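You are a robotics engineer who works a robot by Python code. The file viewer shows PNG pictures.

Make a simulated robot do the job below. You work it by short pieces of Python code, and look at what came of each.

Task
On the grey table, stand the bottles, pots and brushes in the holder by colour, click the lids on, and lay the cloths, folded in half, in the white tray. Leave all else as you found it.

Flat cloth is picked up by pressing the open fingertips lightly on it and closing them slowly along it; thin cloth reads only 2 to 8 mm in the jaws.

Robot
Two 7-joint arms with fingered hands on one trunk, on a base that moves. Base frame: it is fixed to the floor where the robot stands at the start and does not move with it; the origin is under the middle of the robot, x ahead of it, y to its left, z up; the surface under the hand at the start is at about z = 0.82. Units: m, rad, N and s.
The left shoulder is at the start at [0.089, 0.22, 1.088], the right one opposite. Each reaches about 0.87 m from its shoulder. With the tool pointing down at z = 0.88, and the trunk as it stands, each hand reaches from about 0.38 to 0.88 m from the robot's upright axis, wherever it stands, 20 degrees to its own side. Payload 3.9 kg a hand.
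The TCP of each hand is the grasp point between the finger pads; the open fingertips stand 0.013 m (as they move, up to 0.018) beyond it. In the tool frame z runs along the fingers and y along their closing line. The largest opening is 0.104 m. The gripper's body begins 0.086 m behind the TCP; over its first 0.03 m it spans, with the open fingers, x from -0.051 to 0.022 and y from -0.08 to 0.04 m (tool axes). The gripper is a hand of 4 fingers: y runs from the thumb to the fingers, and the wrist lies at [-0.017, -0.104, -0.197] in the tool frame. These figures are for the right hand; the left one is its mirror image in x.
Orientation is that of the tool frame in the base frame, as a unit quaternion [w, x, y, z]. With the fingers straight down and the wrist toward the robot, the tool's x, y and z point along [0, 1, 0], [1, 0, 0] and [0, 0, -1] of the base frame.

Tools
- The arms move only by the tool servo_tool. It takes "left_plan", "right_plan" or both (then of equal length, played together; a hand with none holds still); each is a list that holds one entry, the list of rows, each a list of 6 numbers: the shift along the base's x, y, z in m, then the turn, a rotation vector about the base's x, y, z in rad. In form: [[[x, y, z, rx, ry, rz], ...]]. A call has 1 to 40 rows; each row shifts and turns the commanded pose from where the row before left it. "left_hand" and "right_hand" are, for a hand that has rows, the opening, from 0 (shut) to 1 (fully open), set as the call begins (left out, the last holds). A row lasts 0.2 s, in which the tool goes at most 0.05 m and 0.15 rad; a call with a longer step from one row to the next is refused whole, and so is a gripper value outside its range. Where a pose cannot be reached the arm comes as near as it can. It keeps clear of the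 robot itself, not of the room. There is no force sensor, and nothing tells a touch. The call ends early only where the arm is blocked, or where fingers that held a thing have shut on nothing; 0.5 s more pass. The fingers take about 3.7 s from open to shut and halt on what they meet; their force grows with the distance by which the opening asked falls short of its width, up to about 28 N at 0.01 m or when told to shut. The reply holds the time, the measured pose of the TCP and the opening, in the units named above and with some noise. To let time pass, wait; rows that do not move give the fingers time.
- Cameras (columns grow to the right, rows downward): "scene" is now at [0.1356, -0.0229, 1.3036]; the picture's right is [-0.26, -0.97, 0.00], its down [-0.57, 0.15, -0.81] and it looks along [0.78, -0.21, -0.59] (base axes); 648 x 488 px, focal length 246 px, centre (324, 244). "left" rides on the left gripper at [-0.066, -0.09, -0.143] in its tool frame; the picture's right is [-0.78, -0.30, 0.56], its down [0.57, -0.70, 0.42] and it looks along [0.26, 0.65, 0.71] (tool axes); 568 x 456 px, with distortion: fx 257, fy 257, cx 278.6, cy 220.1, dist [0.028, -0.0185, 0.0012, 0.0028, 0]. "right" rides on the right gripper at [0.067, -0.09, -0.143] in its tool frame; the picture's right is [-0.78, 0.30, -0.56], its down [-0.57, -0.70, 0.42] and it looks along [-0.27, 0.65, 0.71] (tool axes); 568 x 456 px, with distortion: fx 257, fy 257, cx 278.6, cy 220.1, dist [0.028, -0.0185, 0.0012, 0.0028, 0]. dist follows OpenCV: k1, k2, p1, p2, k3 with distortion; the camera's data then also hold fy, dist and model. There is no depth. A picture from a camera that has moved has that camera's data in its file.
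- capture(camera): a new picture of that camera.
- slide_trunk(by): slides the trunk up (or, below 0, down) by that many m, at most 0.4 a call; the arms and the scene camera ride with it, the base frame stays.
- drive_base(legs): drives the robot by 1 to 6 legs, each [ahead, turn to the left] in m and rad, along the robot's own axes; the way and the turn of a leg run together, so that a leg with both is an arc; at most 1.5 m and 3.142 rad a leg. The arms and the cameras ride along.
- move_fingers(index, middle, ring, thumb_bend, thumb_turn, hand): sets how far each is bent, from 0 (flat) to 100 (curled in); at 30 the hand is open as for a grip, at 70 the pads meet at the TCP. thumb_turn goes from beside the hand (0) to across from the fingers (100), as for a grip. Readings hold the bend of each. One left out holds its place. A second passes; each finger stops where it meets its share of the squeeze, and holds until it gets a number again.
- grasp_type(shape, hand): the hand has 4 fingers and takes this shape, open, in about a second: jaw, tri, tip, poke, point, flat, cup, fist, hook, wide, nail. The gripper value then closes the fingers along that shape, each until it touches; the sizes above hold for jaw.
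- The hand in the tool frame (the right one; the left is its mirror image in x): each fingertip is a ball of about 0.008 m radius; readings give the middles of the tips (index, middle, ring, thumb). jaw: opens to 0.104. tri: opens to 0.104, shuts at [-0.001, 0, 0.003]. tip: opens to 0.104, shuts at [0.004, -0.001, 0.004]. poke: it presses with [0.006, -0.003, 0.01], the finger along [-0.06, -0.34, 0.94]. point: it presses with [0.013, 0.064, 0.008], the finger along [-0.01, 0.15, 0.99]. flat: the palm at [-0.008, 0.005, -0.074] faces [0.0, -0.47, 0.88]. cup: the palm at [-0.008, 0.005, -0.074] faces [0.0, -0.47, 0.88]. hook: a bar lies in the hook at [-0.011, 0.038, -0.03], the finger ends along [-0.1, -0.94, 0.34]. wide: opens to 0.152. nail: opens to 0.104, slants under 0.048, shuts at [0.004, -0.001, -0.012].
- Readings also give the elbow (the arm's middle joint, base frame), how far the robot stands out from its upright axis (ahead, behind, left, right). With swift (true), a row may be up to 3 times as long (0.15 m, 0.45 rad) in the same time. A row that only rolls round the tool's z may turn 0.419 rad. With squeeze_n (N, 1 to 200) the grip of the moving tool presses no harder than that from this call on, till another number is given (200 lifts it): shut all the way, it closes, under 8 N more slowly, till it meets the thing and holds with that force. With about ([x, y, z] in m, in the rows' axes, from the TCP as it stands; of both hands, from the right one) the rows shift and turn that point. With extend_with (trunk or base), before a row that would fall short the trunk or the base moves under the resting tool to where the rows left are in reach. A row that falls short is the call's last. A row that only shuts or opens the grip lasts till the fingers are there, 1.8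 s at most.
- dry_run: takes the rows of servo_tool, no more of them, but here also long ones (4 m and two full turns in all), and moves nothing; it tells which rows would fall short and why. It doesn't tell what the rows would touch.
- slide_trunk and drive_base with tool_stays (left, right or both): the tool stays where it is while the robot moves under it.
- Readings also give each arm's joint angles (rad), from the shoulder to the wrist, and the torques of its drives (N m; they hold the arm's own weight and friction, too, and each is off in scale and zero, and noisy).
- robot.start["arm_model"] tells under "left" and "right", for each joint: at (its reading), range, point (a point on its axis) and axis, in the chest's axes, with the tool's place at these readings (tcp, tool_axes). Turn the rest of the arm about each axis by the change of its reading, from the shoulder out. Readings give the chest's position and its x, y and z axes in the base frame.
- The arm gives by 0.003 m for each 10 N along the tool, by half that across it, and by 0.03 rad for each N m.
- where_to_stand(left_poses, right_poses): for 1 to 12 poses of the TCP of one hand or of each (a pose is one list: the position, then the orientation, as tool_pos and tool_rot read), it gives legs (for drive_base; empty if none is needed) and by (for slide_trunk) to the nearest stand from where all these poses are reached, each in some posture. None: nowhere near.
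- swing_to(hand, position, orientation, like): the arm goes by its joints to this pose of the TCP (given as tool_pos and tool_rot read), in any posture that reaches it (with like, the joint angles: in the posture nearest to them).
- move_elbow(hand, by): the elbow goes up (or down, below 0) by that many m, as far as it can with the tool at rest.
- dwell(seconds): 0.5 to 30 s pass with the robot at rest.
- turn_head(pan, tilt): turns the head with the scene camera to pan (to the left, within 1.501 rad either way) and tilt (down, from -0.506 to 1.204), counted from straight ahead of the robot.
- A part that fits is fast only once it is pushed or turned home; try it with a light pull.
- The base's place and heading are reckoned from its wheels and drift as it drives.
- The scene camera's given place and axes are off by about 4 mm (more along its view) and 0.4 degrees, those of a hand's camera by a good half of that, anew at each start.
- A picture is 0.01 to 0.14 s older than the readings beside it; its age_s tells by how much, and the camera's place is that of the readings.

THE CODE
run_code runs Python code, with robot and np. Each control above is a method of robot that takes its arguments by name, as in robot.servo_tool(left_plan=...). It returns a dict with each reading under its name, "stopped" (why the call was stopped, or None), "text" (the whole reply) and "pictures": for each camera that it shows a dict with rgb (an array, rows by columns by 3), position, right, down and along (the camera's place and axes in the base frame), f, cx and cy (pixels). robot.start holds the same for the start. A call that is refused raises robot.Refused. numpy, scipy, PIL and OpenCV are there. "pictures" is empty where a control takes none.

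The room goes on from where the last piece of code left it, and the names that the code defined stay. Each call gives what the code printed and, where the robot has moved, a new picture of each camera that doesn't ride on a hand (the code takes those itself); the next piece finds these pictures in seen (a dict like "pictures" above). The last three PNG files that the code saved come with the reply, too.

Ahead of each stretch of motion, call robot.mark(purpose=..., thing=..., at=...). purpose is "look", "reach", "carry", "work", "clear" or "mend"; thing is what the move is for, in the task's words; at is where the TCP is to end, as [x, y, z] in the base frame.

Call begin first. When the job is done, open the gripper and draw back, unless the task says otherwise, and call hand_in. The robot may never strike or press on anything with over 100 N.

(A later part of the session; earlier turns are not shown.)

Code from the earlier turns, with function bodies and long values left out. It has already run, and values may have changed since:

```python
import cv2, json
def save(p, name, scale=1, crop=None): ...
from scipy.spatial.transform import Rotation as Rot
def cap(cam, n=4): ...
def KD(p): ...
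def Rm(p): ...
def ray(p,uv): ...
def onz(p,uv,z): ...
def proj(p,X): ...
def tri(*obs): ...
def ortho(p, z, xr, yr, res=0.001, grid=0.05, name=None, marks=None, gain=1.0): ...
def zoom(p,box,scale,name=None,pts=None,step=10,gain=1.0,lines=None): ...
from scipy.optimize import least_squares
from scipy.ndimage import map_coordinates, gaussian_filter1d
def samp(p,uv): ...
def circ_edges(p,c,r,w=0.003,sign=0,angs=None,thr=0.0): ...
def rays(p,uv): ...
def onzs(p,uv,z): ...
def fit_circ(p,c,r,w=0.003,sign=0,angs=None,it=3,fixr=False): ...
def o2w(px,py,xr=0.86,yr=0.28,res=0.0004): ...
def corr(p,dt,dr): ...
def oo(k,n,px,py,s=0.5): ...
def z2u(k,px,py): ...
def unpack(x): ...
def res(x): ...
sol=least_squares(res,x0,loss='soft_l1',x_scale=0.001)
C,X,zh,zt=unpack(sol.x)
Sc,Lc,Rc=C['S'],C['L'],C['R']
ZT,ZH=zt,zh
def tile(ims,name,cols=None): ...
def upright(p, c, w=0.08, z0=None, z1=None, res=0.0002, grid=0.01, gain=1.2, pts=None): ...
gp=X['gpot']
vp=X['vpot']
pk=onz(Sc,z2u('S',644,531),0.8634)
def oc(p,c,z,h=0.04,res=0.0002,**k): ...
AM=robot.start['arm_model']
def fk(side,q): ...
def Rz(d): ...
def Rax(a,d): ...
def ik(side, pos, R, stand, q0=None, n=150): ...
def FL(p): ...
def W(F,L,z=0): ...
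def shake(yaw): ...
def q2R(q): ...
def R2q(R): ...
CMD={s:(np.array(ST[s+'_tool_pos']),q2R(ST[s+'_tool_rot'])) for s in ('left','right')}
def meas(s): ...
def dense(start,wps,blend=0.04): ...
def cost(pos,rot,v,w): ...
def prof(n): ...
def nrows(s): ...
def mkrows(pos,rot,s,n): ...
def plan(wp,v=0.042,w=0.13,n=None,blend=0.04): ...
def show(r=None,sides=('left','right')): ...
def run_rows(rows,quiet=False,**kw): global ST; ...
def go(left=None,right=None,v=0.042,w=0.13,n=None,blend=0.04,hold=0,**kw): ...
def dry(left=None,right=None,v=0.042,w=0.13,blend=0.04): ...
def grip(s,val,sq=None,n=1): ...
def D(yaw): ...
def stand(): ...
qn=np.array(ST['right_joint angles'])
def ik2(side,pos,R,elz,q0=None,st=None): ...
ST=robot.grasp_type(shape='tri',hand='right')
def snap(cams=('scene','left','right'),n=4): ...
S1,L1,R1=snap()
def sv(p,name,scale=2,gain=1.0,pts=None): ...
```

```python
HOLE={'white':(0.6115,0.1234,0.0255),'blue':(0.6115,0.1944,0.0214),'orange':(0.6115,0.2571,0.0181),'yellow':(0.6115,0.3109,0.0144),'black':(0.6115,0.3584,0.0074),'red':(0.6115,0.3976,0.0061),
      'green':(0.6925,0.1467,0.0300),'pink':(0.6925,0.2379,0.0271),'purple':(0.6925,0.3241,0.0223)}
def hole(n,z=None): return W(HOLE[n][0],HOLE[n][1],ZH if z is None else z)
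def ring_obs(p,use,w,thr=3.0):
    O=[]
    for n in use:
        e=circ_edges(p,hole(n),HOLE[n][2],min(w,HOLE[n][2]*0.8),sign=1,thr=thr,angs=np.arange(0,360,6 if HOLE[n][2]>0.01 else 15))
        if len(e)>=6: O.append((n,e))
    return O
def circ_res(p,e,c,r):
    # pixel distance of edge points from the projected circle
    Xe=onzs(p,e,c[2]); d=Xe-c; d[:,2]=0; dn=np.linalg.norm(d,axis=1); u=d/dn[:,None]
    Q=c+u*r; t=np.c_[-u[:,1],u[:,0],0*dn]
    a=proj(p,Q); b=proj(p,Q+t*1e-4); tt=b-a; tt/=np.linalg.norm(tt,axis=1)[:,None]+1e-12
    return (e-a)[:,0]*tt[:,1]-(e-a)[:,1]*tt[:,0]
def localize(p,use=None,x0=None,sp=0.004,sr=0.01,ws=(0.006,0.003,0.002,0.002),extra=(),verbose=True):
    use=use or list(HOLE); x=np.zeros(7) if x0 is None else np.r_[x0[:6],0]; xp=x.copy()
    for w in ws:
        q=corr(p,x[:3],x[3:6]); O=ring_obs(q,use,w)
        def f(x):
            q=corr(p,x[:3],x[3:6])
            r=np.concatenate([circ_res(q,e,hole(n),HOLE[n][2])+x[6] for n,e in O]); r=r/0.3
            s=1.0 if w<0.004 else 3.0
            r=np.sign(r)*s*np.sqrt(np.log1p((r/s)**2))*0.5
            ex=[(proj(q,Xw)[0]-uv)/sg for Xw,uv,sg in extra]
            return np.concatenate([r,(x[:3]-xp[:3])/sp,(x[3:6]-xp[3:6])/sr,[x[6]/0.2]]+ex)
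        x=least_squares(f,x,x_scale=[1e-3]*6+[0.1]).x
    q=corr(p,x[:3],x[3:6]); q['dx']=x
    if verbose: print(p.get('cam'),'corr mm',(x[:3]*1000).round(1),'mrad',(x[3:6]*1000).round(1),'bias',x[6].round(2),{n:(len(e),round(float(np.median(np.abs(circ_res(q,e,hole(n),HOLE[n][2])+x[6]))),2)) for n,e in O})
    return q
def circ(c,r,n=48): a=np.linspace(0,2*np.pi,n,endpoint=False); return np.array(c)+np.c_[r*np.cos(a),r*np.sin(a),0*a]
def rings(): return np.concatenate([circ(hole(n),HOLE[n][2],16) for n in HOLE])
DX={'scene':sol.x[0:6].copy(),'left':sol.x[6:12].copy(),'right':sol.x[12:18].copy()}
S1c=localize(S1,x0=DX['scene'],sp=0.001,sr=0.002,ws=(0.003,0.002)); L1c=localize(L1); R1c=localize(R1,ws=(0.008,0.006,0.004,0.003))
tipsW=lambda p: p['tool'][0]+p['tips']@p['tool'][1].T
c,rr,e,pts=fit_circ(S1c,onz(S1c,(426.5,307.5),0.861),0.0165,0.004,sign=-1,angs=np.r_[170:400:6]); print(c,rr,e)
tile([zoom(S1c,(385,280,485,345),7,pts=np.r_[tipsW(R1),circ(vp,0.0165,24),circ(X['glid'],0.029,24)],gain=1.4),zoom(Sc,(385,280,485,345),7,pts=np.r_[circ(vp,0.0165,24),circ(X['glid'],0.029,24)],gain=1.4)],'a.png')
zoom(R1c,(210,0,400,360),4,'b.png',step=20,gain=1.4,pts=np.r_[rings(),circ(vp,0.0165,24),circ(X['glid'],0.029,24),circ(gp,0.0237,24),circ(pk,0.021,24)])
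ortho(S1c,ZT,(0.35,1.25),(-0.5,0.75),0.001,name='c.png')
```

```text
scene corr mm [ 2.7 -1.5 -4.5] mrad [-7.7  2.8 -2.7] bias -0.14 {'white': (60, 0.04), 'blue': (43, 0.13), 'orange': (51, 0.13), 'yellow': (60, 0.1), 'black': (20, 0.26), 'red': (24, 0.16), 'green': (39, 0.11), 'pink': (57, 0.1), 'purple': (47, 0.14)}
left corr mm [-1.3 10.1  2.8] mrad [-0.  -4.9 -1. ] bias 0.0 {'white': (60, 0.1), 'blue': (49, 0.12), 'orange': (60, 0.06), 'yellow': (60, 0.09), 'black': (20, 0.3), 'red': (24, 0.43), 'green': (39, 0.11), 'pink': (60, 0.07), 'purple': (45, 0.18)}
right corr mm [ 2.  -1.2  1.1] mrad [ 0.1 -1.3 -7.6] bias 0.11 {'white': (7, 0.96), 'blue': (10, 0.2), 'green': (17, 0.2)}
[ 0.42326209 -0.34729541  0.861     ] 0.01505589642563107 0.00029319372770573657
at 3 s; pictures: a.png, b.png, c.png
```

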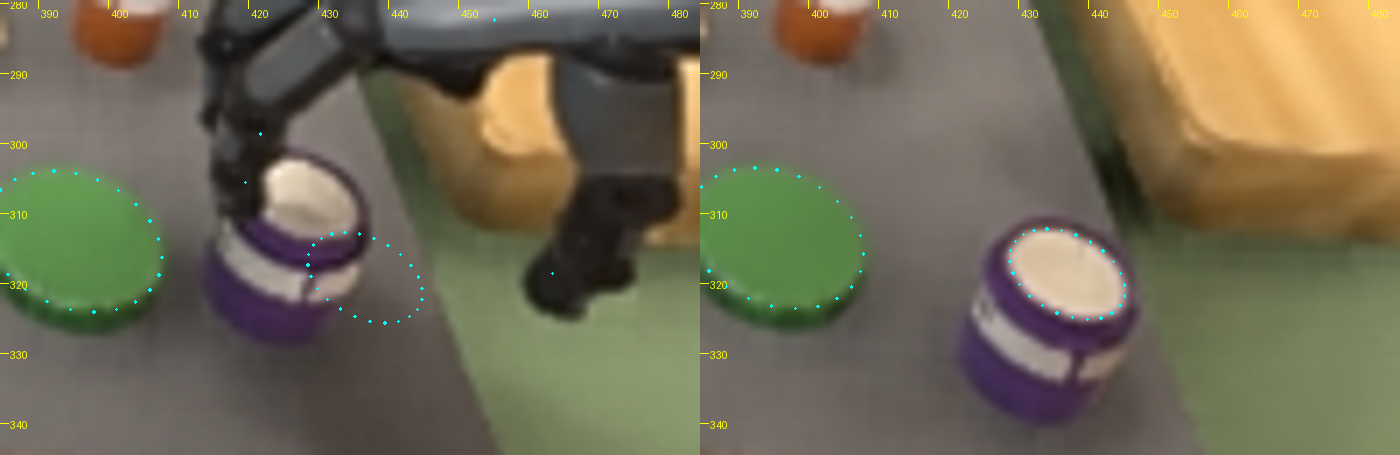

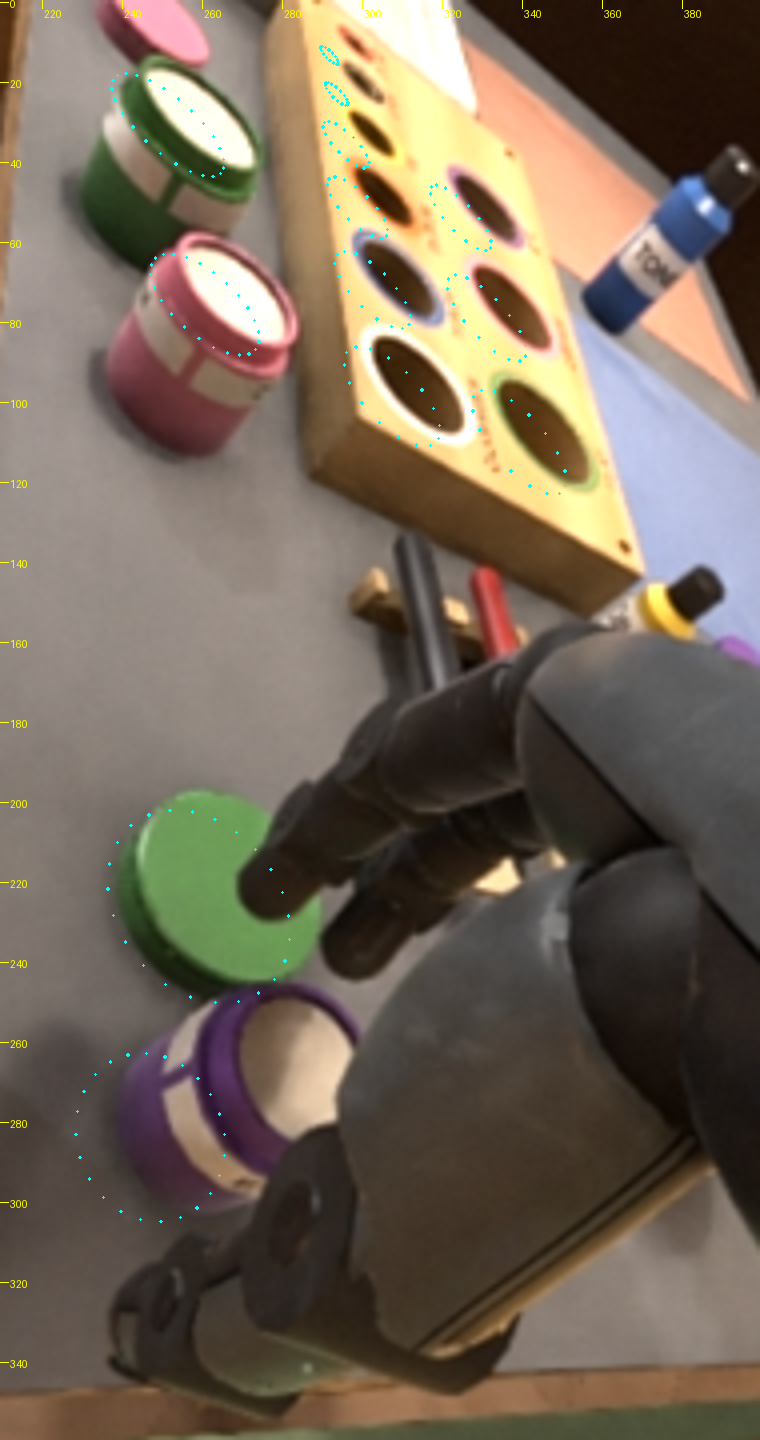

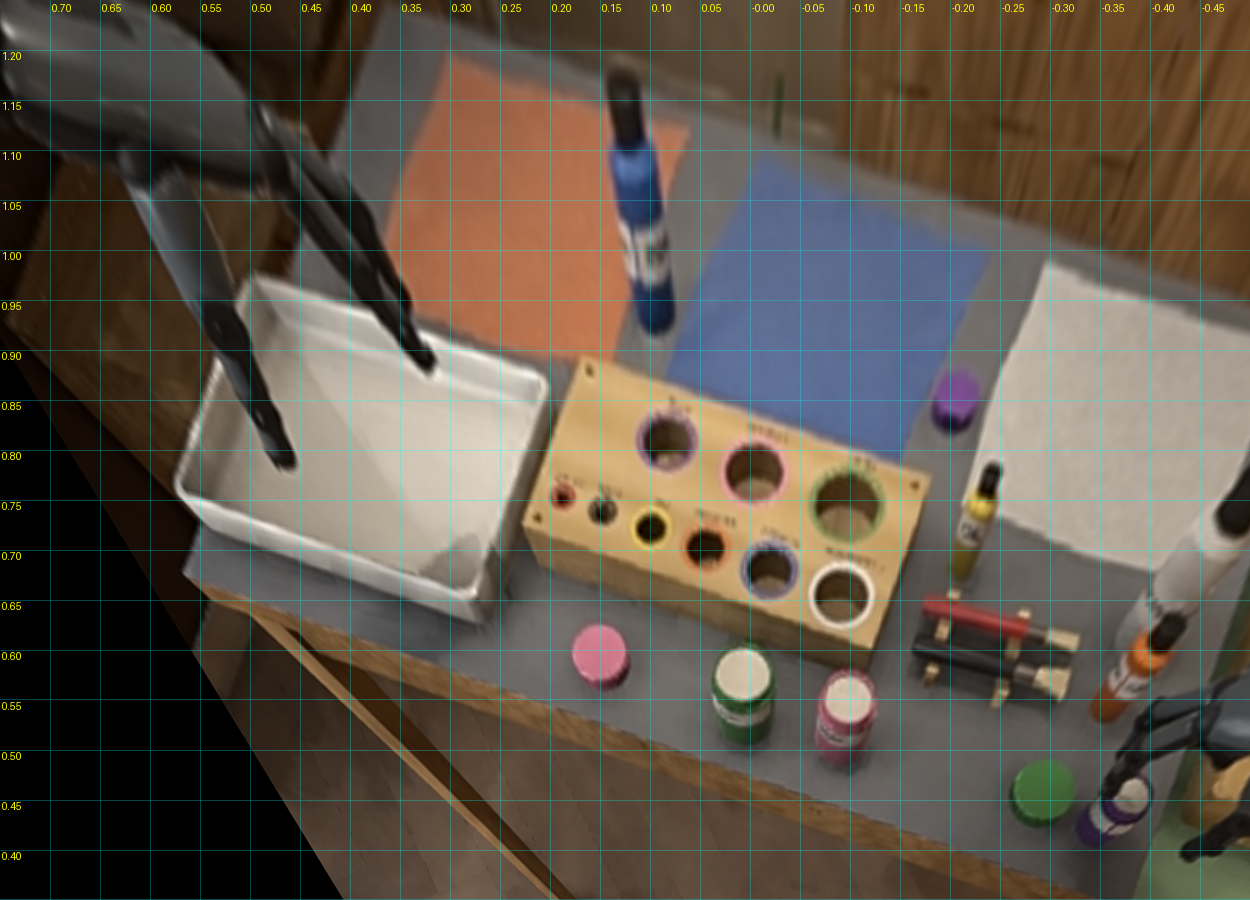

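```python
def coarse(p,use,x0=None,rng=14):
    x=np.zeros(6) if x0 is None else np.array(x0[:6]); q=corr(p,x[:3],x[3:6])
    A=np.concatenate([circ(hole(n),HOLE[n][2]+0.002,32) for n in use]); B=np.concatenate([circ(hole(n),HOLE[n][2]-0.002,32) for n in use])
    a=proj(q,A); b=proj(q,B); lum=cv2.GaussianBlur(np.asarray(p['rgb'],np.float32).mean(2),(0,0),0.7); H,Wd=lum.shape
    ok=(a[:,0]>rng)&(a[:,0]<Wd-rng)&(a[:,1]>rng)&(a[:,1]<H-rng); a=a[ok]; b=b[ok]; best=(-1e9,0,0)
    for du in np.arange(-rng,rng+.1,1):
        for dv in np.arange(-rng,rng+.1,1):
            s=np.clip(map_coordinates(lum,[a[:,1]+dv,a[:,0]+du],order=1)-map_coordinates(lum,[b[:,1]+dv,b[:,0]+du],order=1),-30,60).sum()
            if s>best[0]: best=(s,du,dv)
    Aok=A[ok]; tgt=a+best[1:]
    x1=least_squares(lambda y: np.r_[(proj(corr(p,y[:3],y[3:]),Aok)-tgt).ravel()/np.sqrt(len(a))/0.5,(y[:3]-x[:3])/0.004,(y[3:]-x[3:])/0.01],x,x_scale=1e-3).x
    return x1
def loc(p,use=None,x0=None,**k):
    use=use or list(HOLE)
    return localize(p,use,coarse(p,use,x0),**k)
R1c=loc(R1,ws=(0.006,0.004,0.003,0.003))
c2,rr,e,pts=fit_circ(R1c,onz(R1c,(264,221),0.825),0.029,0.003,sign=0); print('glid',c2,rr,e)
c3,rr,e,pts=fit_circ(R1c,(0.42,-0.347,0.8614),0.0165,0.005,sign=-1,angs=np.r_[10:230:5]); print('vpot',c3,rr,e)
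print(tipsW(R1).round(4))
tile([zoom(R1c,(210,0,400,170),4,step=20,gain=1.2,pts=np.r_[rings(),circ(gp,0.0237,24),circ(pk,0.021,24)]),zoom(R1c,(210,180,400,350),4,step=20,gain=1.6,pts=np.r_[circ(c3,0.0165,24),circ([c3[0],c3[1],ZT],0.0215,24),circ(X['glid'],0.029,24)])],'a.png')
```

```text
right corr mm [-3.2 -3.2 -2.1] mrad [-6.1  6.8 -0.3] bias -0.12 {'white': (60, 0.11), 'blue': (60, 0.22), 'orange': (60, 0.14), 'yellow': (60, 0.13), 'black': (24, 0.47), 'red': (24, 0.2), 'green': (60, 0.13), 'pink': (60, 0.13), 'purple': (60, 0.15)}
glid [ 0.45299579 -0.2864888   0.825     ] 0.02920833528806169 0.000378609951921096
vpot [ 0.42398763 -0.3450382   0.8614    ] 0.016020008089528442 0.0001070580505297767
[[ 0.4134 -0.3101  0.8923]
 [ 0.429  -0.3253  0.8924]
 [ 0.4084 -0.3721  0.9499]
 [ 0.3617 -0.3759  0.8931]]
at 3 s; pictures: a.png
```

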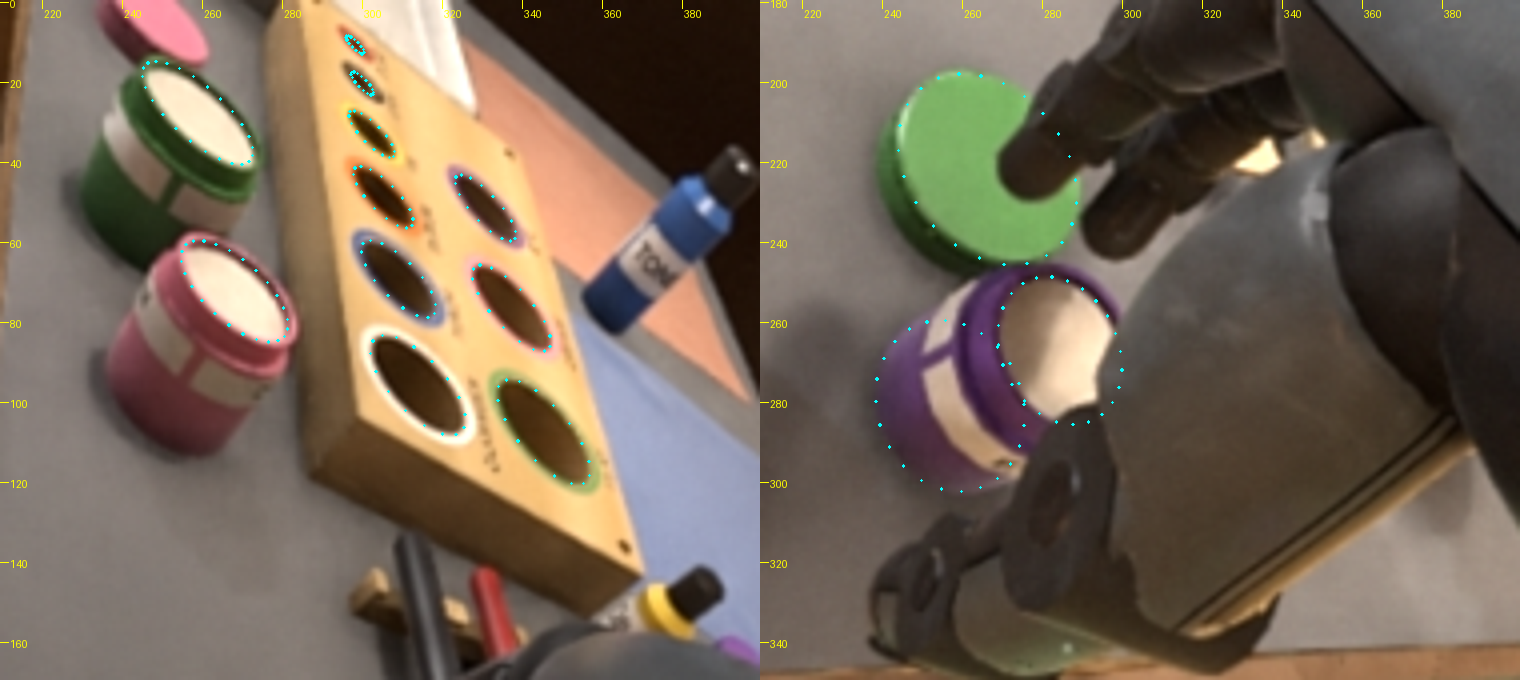

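```python
MOFF={'right':np.array([-0.5,-2.0]),'left':np.array([0.,0.])}  # px: seen minus told, at the fingertips
def tooloff(p,pc):
    # true (map) minus told position of the TCP
    t=p['tool'][0]; uv=proj(p,t)[0]+MOFF[p['cam']]; d=np.linalg.norm(t-p['position'])
    return pc['position']+ray(pc,uv)*d-t
off=tooloff(R1,R1c); print(off.round(4))
tgt=np.array([0.4237,-0.3455,0.8505])-off
robot.mark(purpose='reach',thing='purple pot',at=tgt.tolist())
go(right=[([tgt[0],tgt[1],0.888],None,0.012),(tgt,None)],v=0.018)
S2,R2=snap(('scene','right'))
R2c=loc(R2,x0=R1c['dx'],ws=(0.004,0.003,0.003)); print(tooloff(R2,R2c))
tile([zoom(R2c,(200,190,340,360),5,step=20,gain=1.6,pts=np.r_[circ([0.4237,-0.3455,0.8614],0.0165,24),circ([0.4237,-0.3455,ZT],0.0215,24)]),zoom(S2,(385,270,485,345),7,gain=1.4)],'a.png')
```

```text
[-0.0042 -0.0027 -0.0028]
right [ 0.4284 -0.3425  0.8537] err mm [0.5 0.3 0.4] rot [-0.001 -0.002 -0.002] gap 0.0698 q [ 0.95  2.13 -1.21  2.34  2.16 -0.56 -0.59] elbow [ 0.06 -0.48  1.2 ]
t 4.8 stopped None chest z 1.0777
right corr mm [-2.1 -2.6 -2.8] mrad [-5.5  6.7 -0.2] bias -0.13 {'white': (60, 0.14), 'blue': (60, 0.21), 'orange': (60, 0.12), 'yellow': (38, 0.21), 'green': (60, 0.11), 'pink': (60, 0.14), 'purple': (60, 0.22)}
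[-0.00299663 -0.00203587 -0.00346717]
at 5 s; pictures: scene, a.png
```

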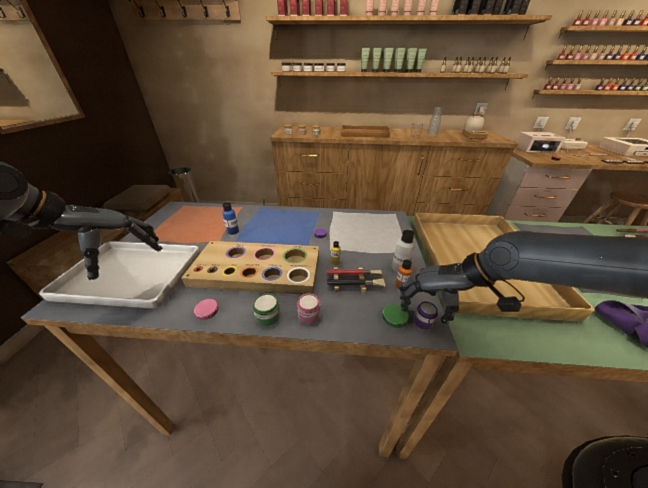

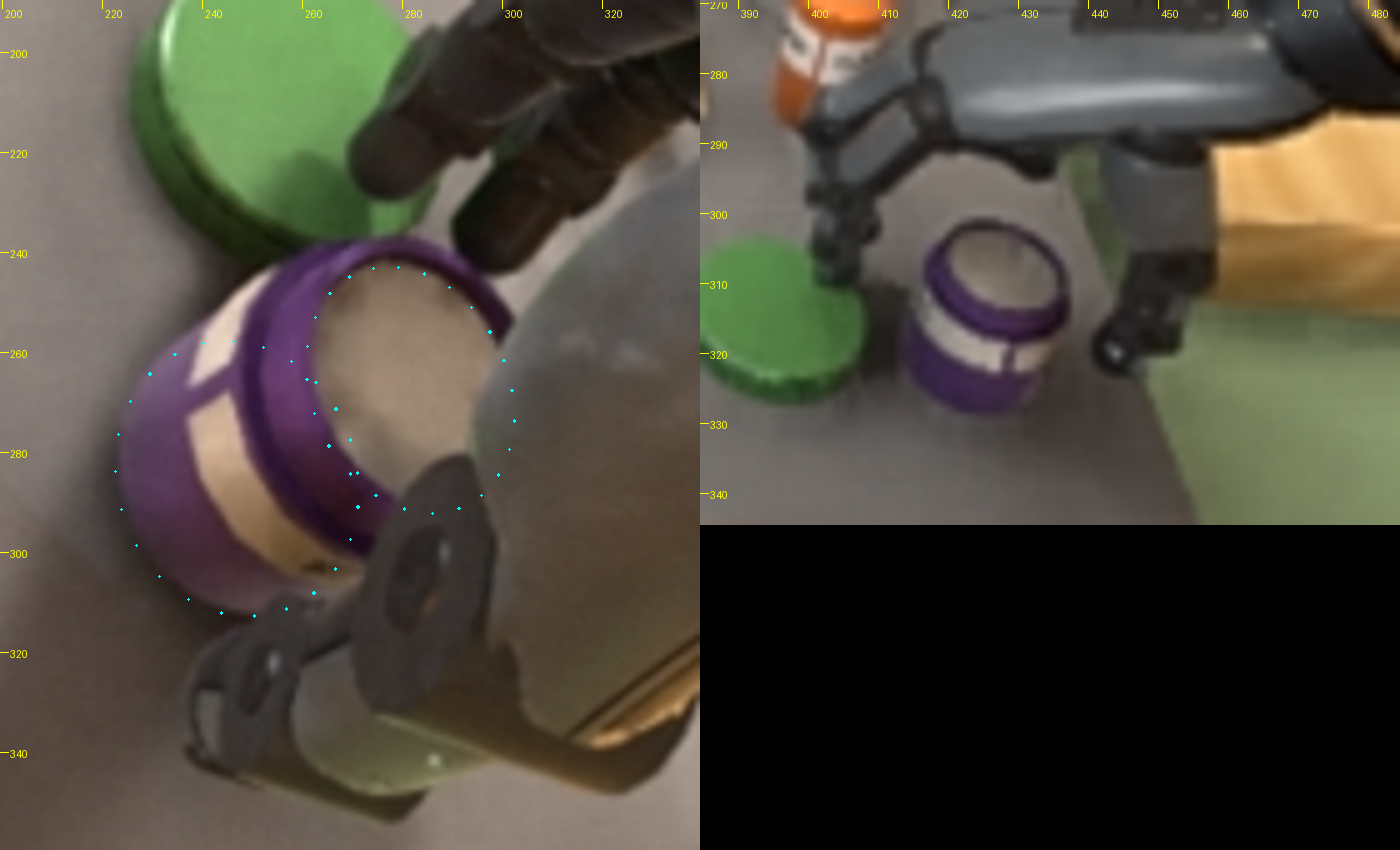

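```python
grip('right',0.0,sq=9)
print(ST['right_fingertips'],ST['right_bend'])
S3,R3=snap(('scene','right'))
R3c=loc(R3,x0=R2c['dx'],ws=(0.003,0.003)); print(tooloff(R3,R3c))
tile([zoom(R3c,(200,190,340,360),5,step=20,gain=1.6,pts=np.r_[circ([0.4237,-0.3455,0.8614],0.0165,24),circ([0.4237,-0.3455,ZT],0.0215,24)]),zoom(S3,(385,270,485,345),7,gain=1.4)],'a.png')
```

```text
right [ 0.4283 -0.3427  0.8536] err mm [0.4 0.1 0.3] rot [-0.001 -0.002 -0.002] gap 0.0346 q [ 0.95  2.13 -1.21  2.34  2.16 -0.56 -0.59] elbow [ 0.06 -0.48  1.2 ]
t 7.1 stopped None chest z 1.0777
[[0.0093, 0.0227, 0.0043], [-0.0111, 0.0211, 0.0021], [-0.0302, -0.0068, -0.0588], [-0.0001, -0.0314, 0.0023]] [58.0, 60.0, 99.0, 55.0, 100.0]
right corr mm [-2.1 -2.7 -3. ] mrad [-5.6  6.  -0. ] bias -0.13 {'white': (60, 0.17), 'blue': (60, 0.24), 'orange': (60, 0.15), 'yellow': (36, 0.19), 'green': (60, 0.11), 'pink': (60, 0.14), 'purple': (60, 0.18)}
[-0.00298307 -0.00216811 -0.00354611]
at 7 s; pictures: scene, a.png
```

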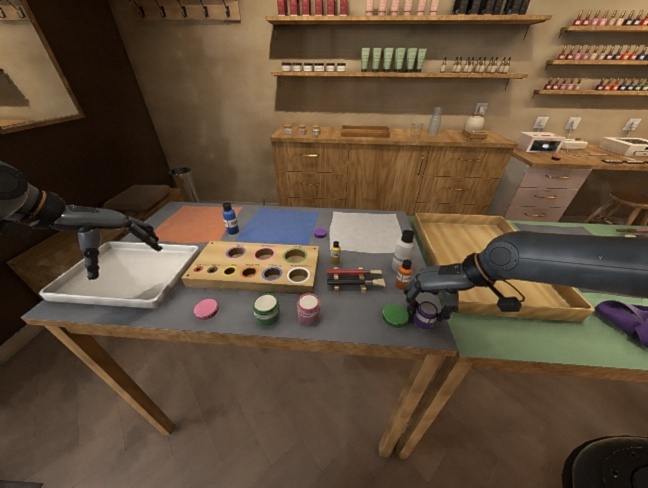

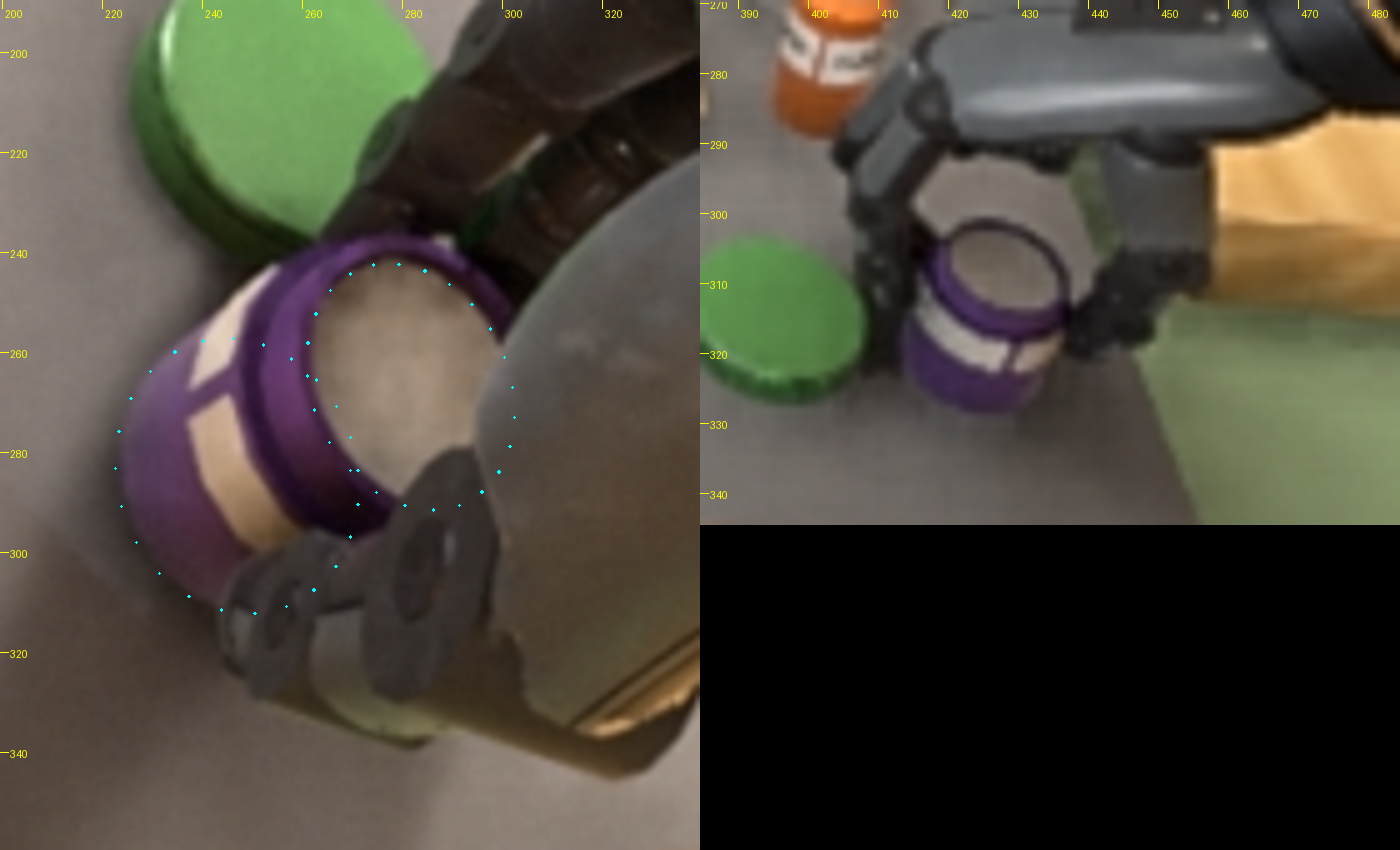

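```python
def tipcirc(s):
    t=np.array(ST[s+'_fingertips'])[[0,1,3]]
    f=lambda q: np.hypot(t[:,0]-q[0],t[:,1]-q[1])-q[2]
    return least_squares(f,[0,0,0.03]).x
tc=tipcirc('right'); print(tc)
Rn=D(28); h=hole('purple')
tgt=np.r_[(h-Rn@np.array([tc[0],tc[1]+0.001,0])-np.array([-0.003,-0.002,0]))[:2],0.899]
p0=CMD['right'][0]
wps=[([p0[0],p0[1],0.925],None,0.03),([tgt[0],tgt[1],0.925],Rn,0.03),(tgt,None)]
dry(right=wps)
robot.mark(purpose='carry',thing='purple pot',at=[tgt[0],tgt[1],0.863])
go(right=wps,v=0.036)
S4,L4,R4=snap()
S4c=localize(S4,x0=S1c['dx'],sp=0.001,sr=0.002,ws=(0.002,0.002),use=[n for n in HOLE if n!='purple']); L4c=localize(L4,x0=L1c['dx'],ws=(0.003,0.002),use=[n for n in HOLE if n!='purple']); R4c=loc(R4,use=['red','black','yellow','orange','purple'])
sv(R4c,'a.png',pts=rings(),gain=1.2); sv(L4c,'b.png',pts=rings())
```

```text
[ 0.00111128 -0.00374383  0.02768269]
17 rows: every row is in reach
right fingertips at the last pose, as now bent (base frame): [[0.782, 0.098, 0.895], [0.79, 0.079, 0.896], [0.774, 0.049, 0.958], [0.739, 0.064, 0.896]]
right [0.7667 0.0785 0.8991] err mm [-0.  -0.   0.1] rot [ 0.001 -0.003 -0.   ] gap 0.0346 q [ 1.55  0.2  -1.21  0.69  1.28 -0.96  0.36] elbow [ 0.38 -0.16  1.08]
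t 11.3 stopped None chest z 1.0762
scene corr mm [ 2.7 -1.4 -4.4] mrad [-7.8  2.8 -2.6] bias -0.15 {'white': (60, 0.06), 'blue': (49, 0.15), 'orange': (10, 0.09), 'yellow': (56, 0.07), 'black': (20, 0.18), 'red': (23, 0.2), 'green': (40, 0.11), 'pink': (34, 0.06)}
left corr mm [-1.1 10.8  1.7] mrad [-1.8 -6.1 -2.3] bias -0.01 {'white': (60, 0.12), 'blue': (40, 0.18), 'orange': (32, 0.2), 'yellow': (60, 0.13), 'black': (20, 0.26), 'red': (24, 0.48), 'green': (41, 0.11), 'pink': (41, 0.07)}
right corr mm [-0.5  3.5 -4.8] mrad [-7.6 -5.  -1.6] bias 0.96 {'red': (24, 0.75), 'black': (23, 1.11), 'yellow': (60, 0.2), 'orange': (24, 0.28), 'purple': (37, 0.3)}
at 11 s; pictures: scene, a.png, b.png
```

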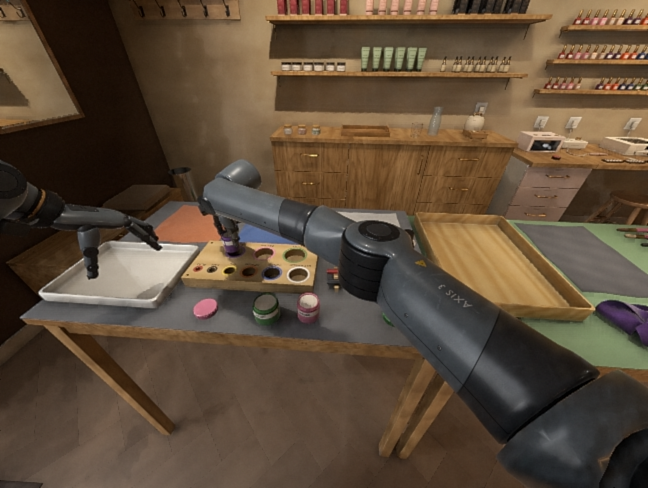

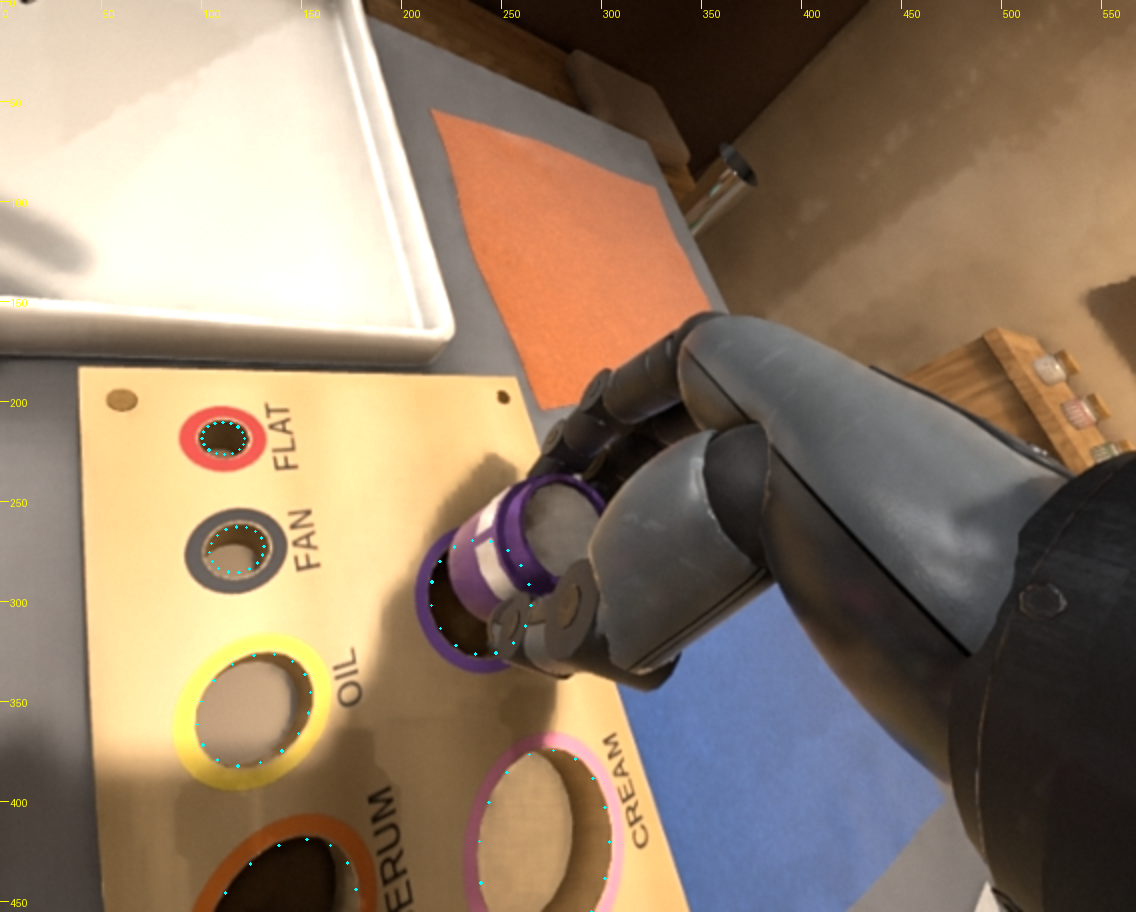

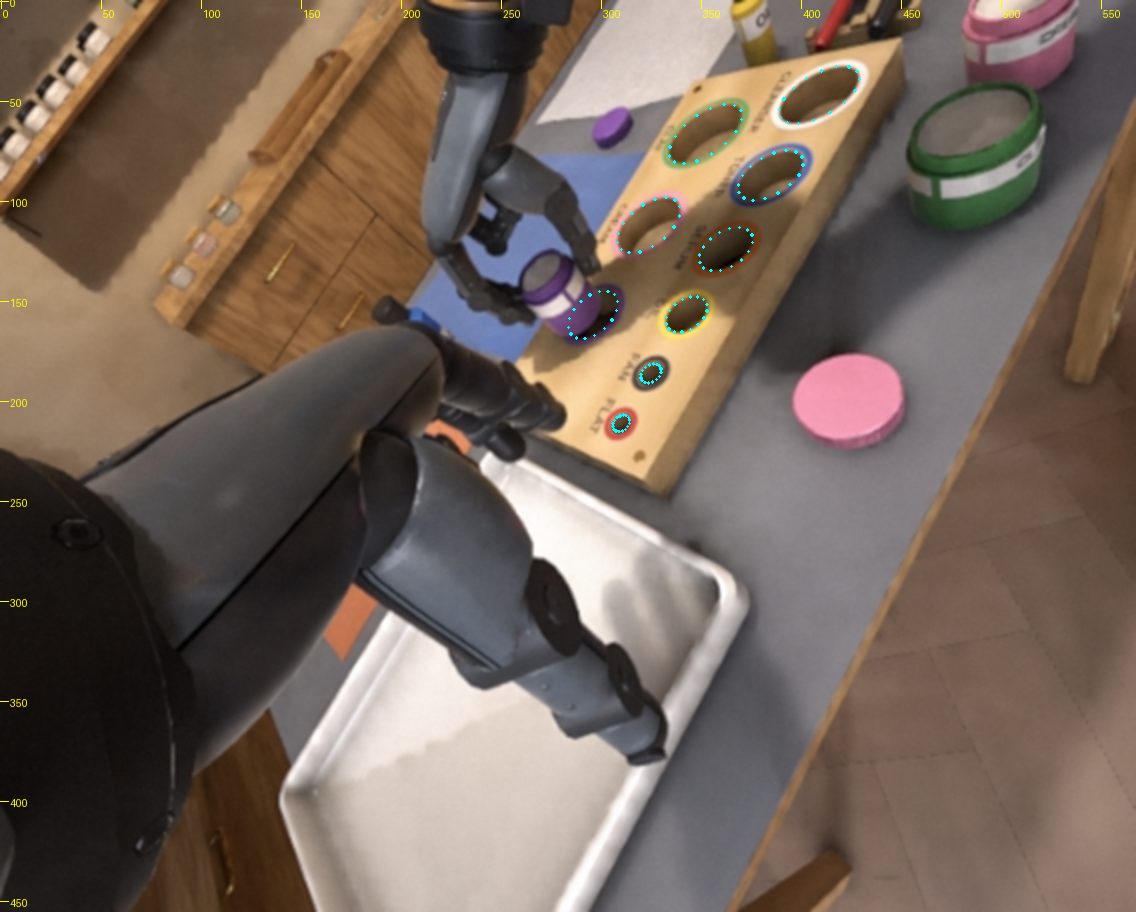

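```python
ortho(R4c,ZH,(0.63,0.80),(-0.04,0.21),0.0002,grid=0.01,name='a.png',marks=[(*hole(n)[:2],HOLE[n][2]) for n in HOLE])
for n in ('red','black','yellow','orange','pink','purple'):
    for p in (R4c,L4c):
        try:
            a=fit_circ(p,hole(n),HOLE[n][2]+0.0006,0.0015,sign=1); b=fit_circ(p,hole(n),HOLE[n][2]+0.006,0.002,sign=0)
            print(n,p['cam'],'in',((a[0]-hole(n))*1000).round(2)[:2],round(a[1]*1000,2),round(a[2]*1000,2),len(a[3]),'out',((b[0]-hole(n))*1000).round(2)[:2],round(b[1]*1000,2),round(b[2]*1000,2),len(b[3]))
        except Exception as ex: print(n,ex)
tile([zoom(R4c,(200,220,320,345),6,step=20,gain=1.8),zoom(L4c,(245,110,325,185),9,gain=1.5)],'b.png')
```

```text
red right in [ 0.06 -0.23] 7.14 0.09 72 out [ 0.23 -0.11] 12.43 0.08 71
red left in [-0.09  0.51] 6.75 0.08 72 out [0.33 0.25] 12.08 0.1 72
black right in [ 0.11 -0.17] 8.57 0.06 72 out [ 0.2 -0.2] 13.91 0.04 72
black left in [-0.12  0.57] 7.83 0.07 72 out [ 0.28 -0.07] 13.54 0.07 72
yellow right in [ 0.06 -0.01] 14.95 0.07 72 out [ 0.3  -0.04] 20.13 0.07 67
yellow left in [-0.08 -0.07] 14.61 0.1 72 out [0.56 0.03] 20.2 0.27 70
orange right in [0.39 0.58] 18.04 0.06 30 out [0.28 0.09] 23.7 0.08 29
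orange left in [ 0.2  -0.16] 17.84 0.18 60 out [ 0.2  -0.12] 23.66 0.14 70
pink right in [-0.31  0.2 ] 28.54 0.24 50 out [ 0.45 -0.85] 33.2 0.14 41
pink left in [-0.05  0.08] 27.2 0.16 52 out [ 2.62 -3.19] 32.22 0.4 49
purple right in [-0.09 -0.1 ] 23.08 0.28 48 out [ 0.31 -0.17] 28.77 0.18 47
purple left in [-0.13 -0.4 ] 22.59 0.35 51 out [ 0.8  -0.46] 28.91 0.25 54
at 11 s; pictures: a.png, b.png
```

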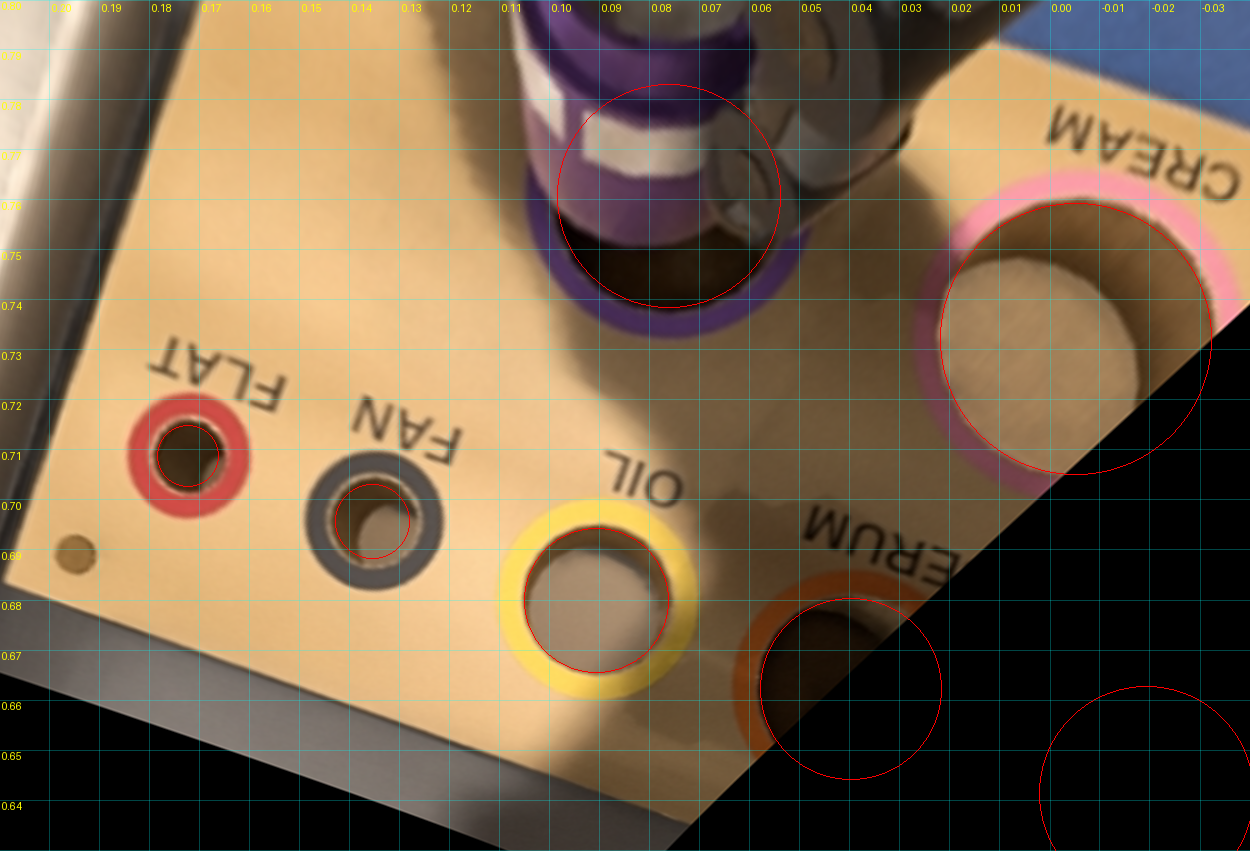

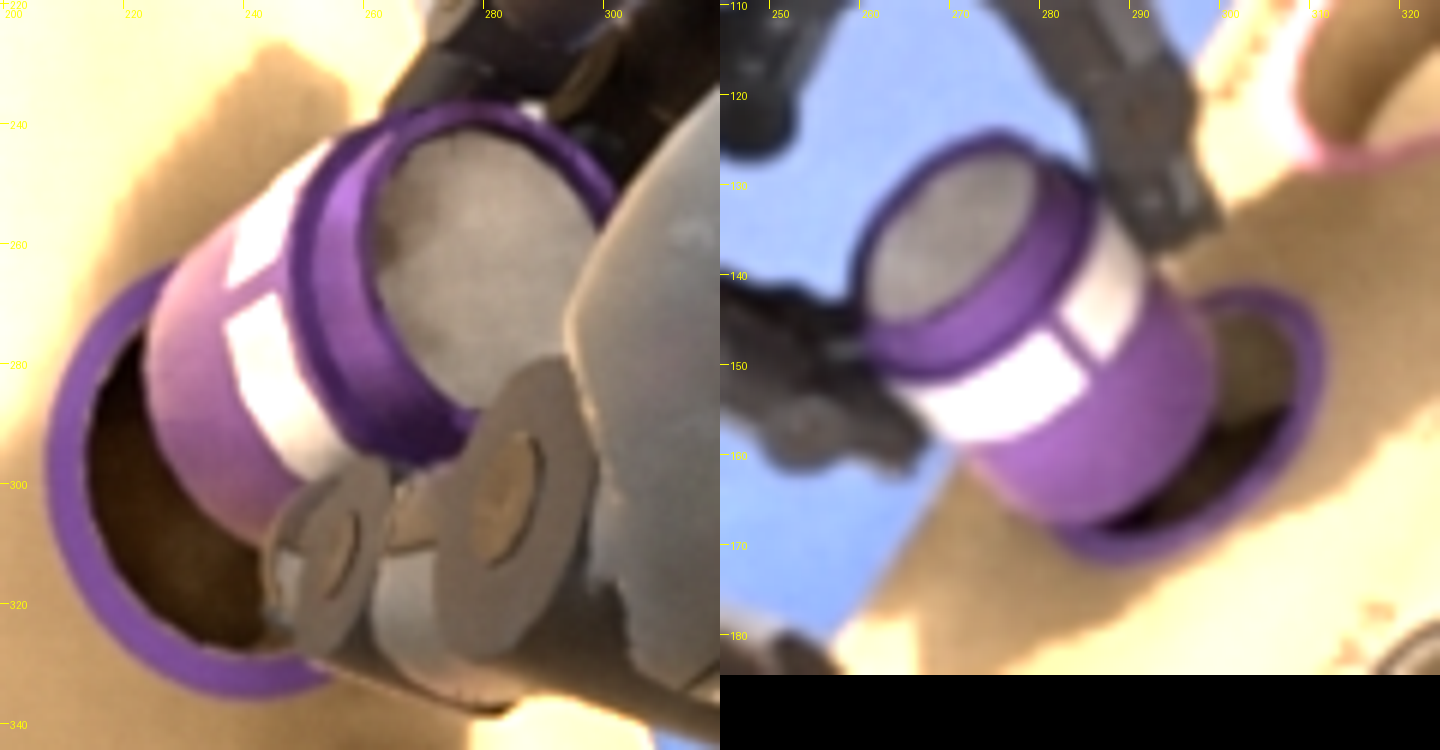

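```python
for n,r in dict(red=.0071,black=.0085,yellow=.0149,orange=.0184,blue=.0218,white=.0258,purple=.0231,pink=.0277,green=.0305).items(): HOLE[n]=(HOLE[n][0],HOLE[n][1],r)
def find_edges(p,uv,nrm,w,sign=0,thr=2.5):
    ts=np.linspace(-w,w,int(8*w)+1); U=uv[:,None,:]+nrm[:,None,:]*ts[None,:,None]
    H,Wd=p['rgb'].shape[:2]; ok=((U[...,0]>1)&(U[...,0]<Wd-2)&(U[...,1]>1)&(U[...,1]<H-2)).all(1)
    im=p.setdefault('f32',np.asarray(p['rgb'],np.float32))
    if 'spl' not in p:
        from scipy.ndimage import spline_filter
        p['spl']=[spline_filter(im[...,c],3) for c in range(3)]
    v=np.stack([map_coordinates(p['spl'][c],[U[...,1].ravel(),U[...,0].ravel()],order=3,prefilter=False,mode='nearest').reshape(U.shape[:2]) for c in range(3)],-1)
    g=gaussian_filter1d(v,1.5,axis=1,order=1,mode='nearest')*4
    m=np.linalg.norm(g,axis=2) if sign==0 else sign*g.sum(2)/1.7
    j=np.argmax(m*np.exp(-0.5*(ts/(1.5*w))**2),1); i=np.arange(len(j))
    jj=np.clip(j,1,len(ts)-2); a,b,c=m[i,jj-1],m[i,jj],m[i,jj+1]
    dj=np.clip(0.5*(a-c)/(a-2*b+c-1e-9),-1,1); t=ts[jj]+dj*(ts[1]-ts[0])
    ok&=(j>1)&(j<len(ts)-2)&(b>thr)
    return uv+nrm*t[:,None],ok,b
def frame(ax):
    ax=ax/np.linalg.norm(ax); e1=np.cross([0,1,0] if abs(ax[1])<0.9 else [1,0,0],ax); e1/=np.linalg.norm(e1); return e1,np.cross(ax,e1),ax
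def feat_pts(p,c,ax,f):
    e1,e2,ax=frame(ax); v=p['position']-c; a0=np.arctan2(v@e2,v@e1); dh=np.hypot(v@e1,v@e2)
    if f[0]=='c':
        _,r,h,vis=f[:4]; half=np.arccos(min(1,r/dh))
        if vis=='near': a=a0+np.linspace(-0.9,0.9,25)*half
        elif vis=='far': a=a0+np.pi+np.linspace(-1,1,25)*(np.pi-half)*0.9
        else: a=a0+np.linspace(0,2*np.pi,48,endpoint=False)
        u=np.outer(np.cos(a),e1)+np.outer(np.sin(a),e2); Q=c+ax*h+r*u; T=np.cross(ax,u)
    else:
        _,r,h0,h1=f[:4]; half=np.arccos(min(1,r/dh)); hs=np.linspace(h0,h1,14); Q=[];T=[]
        for s in (1,-1):
            u=np.cos(a0+s*half)*e1+np.sin(a0+s*half)*e2; Q.append(c+np.outer(hs,ax)+r*u); T.append(np.tile(ax*-s,(len(hs),1)))
        Q=np.concatenate(Q);T=np.concatenate(T)
    a=proj(p,Q); t=proj(p,Q+T*1e-4)-a; t/=np.linalg.norm(t,axis=1)[:,None]+1e-12
    return a,np.c_[-t[:,1],t[:,0]],Q
def fit_obj(views,model,par,c0,ax0=(0,0,1),free=(),sc=(0.004,0.004,0.004),stilt=0.02,ws=(4,3,2,1.5,1.5),spar=0.002,verbose=True):
    keys=list(free); ax0=np.array(ax0,float); c0=np.array(c0,float); e1,e2,_=frame(ax0)
    x=np.zeros(5+len(keys))
    def un(x):
        pr=dict(par); pr.update({k:par[k]+x[5+i] for i,k in enumerate(keys)}); a=ax0+x[3]*e1+x[4]*e2
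        return c0+x[:3],a/np.linalg.norm(a),pr
    for w in ws:
        c,ax,pr=un(x); O=[]
        for vi,p in enumerate(views):
            for fi,f in enumerate(model(pr)):
                uv,nr,Q=feat_pts(p,c,ax,f); e,ok,b=find_edges(p,uv,nr,w*(0.6 if p['cam']=='scene' and w>2 else 1),f[4] if len(f)>4 else 0)
                if 'mask' in p: ok&=~p['mask'][np.clip(e[:,1].round().astype(int),0,p['mask'].shape[0]-1),np.clip(e[:,0].round().astype(int),0,p['mask'].shape[1]-1)]
                O.append((vi,fi,e,ok))
        def f(x,raw=False):
            c,ax,pr=un(x); M=model(pr); out=[]
            for vi,fi,e,ok in O:
                uv,nr,Q=feat_pts(views[vi],c,ax,M[fi]); out.append(((e-uv)*nr).sum(1)[ok])
            if raw: return out
            r=np.concatenate(out)/0.35; s=max(1,w/1.5); r=np.sign(r)*s*np.sqrt(np.log1p((r/s)**2))*0.5
            return np.r_[r,x[:3]/np.array(sc),x[3:5]/stilt,x[5:]/spar]
        so=least_squares(f,x,x_scale=[1e-3]*3+[1e-2]*2+[1e-3]*len(keys),diff_step=None); x=so.x
    c,ax,pr=un(x); sd=np.sqrt(np.diag(np.linalg.inv(so.jac.T@so.jac)))
    if verbose:
        raw=f(x,True)
        print('c',c.round(4),'ax',ax.round(3),'sd mm',(sd[:3]*1000).round(2),{k:round(pr[k]*1000,2) for k in keys},'inl',[(views[vi]['cam'][0],int(sum((np.abs(r)<0.6).sum() for (v2,_,_,_),r in zip(O,raw) if v2==vi))) for vi in range(len(views))])
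    return c,ax,pr
def ov(views,model,pr,c,ax,name='a.png',size=700,half=0.04,gain=1.5,extra=None,hc=0.02,cols=None):
    ims=[]
    for p in views:
        ce=c+ax*hc; u=proj(p,ce)[0]; k=int(half/((ce-p['position'])@Rm(p)[2])*p['f']*1.1)+2
        box=(int(u[0])-k,int(u[1])-k,int(u[0])+k,int(u[1])+k)
        pts=np.concatenate([feat_pts(p,c,ax,f)[2] for f in model(pr)]+([extra] if extra is not None else []))
        ims.append(zoom(p,box,max(1,size//(2*k)),pts=pts,gain=gain,step=20))
    tile(ims,name,cols)
def potM(q): return [('c',q['rb'],0.0,'near'),('s',q['r'],0.003,q['h1']),('c',q['r'],q['h1'],'near'),('c',q['r'],q['h2'],'near'),('c',q['rc'],q['hc'],'all'),('c',q['rn'],q['H'],'far')]
PV=dict(r=0.0212,rb=0.0208,h1=0.023,h2=0.036,rc=0.016,hc=0.0478,rn=0.0185,H=0.048)
R4c=localize(R4,use=['red','black','yellow','orange','purple','pink'],x0=R4c['dx'],ws=(0.002,0.0015,0.0015))
L4c=localize(L4,x0=L1c['dx'],ws=(0.003,0.002),use=[n for n in HOLE if n!='purple'])
print(tooloff(R4,R4c))
c0=meas('right')[0]+tooloff(R4,R4c)+meas('right')[1]@[0.001,-0.003,0.0365]; print(c0)
c,ax,PV2=fit_obj([R4c,L4c],potM,PV,c0,free=list(PV))
print('to hole mm',((hole('purple')-c)*1000).round(2))
ov([R4c,L4c],potM,PV2,c,ax)
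```

```text
right corr mm [ 0.6  2.9 -4.2] mrad [-4.3  1.6 -1. ] bias 0.16 {'red': (24, 0.16), 'black': (20, 0.09), 'yellow': (60, 0.14), 'orange': (24, 0.22), 'purple': (30, 0.17), 'pink': (24, 0.12)}
left corr mm [-0.6 10.3  1.9] mrad [-1.  -5.1 -2.7] bias -0.31 {'white': (60, 0.08), 'blue': (40, 0.17), 'orange': (33, 0.15), 'yellow': (60, 0.11), 'black': (20, 0.16), 'red': (24, 0.11), 'green': (42, 0.09), 'pink': (41, 0.07)}
[ 0.00075286  0.00351552 -0.00408134]
[0.76443469 0.08151536 0.85850989]
c [0.7661 0.0821 0.8614] ax [-0.02   0.012  1.   ] sd mm [0.33 0.17 0.6 ] {'r': np.float64(22.47), 'rb': np.float64(22.08), 'h1': np.float64(24.47), 'h2': np.float64(37.65), 'rc': np.float64(17.14), 'hc': np.float64(48.25), 'rn': np.float64(16.74), 'H': np.float64(48.58)} inl [('r', 111), ('l', 137)]
to hole mm [ -5.36  -5.89 -13.35]
at 11 s; pictures: a.png
```

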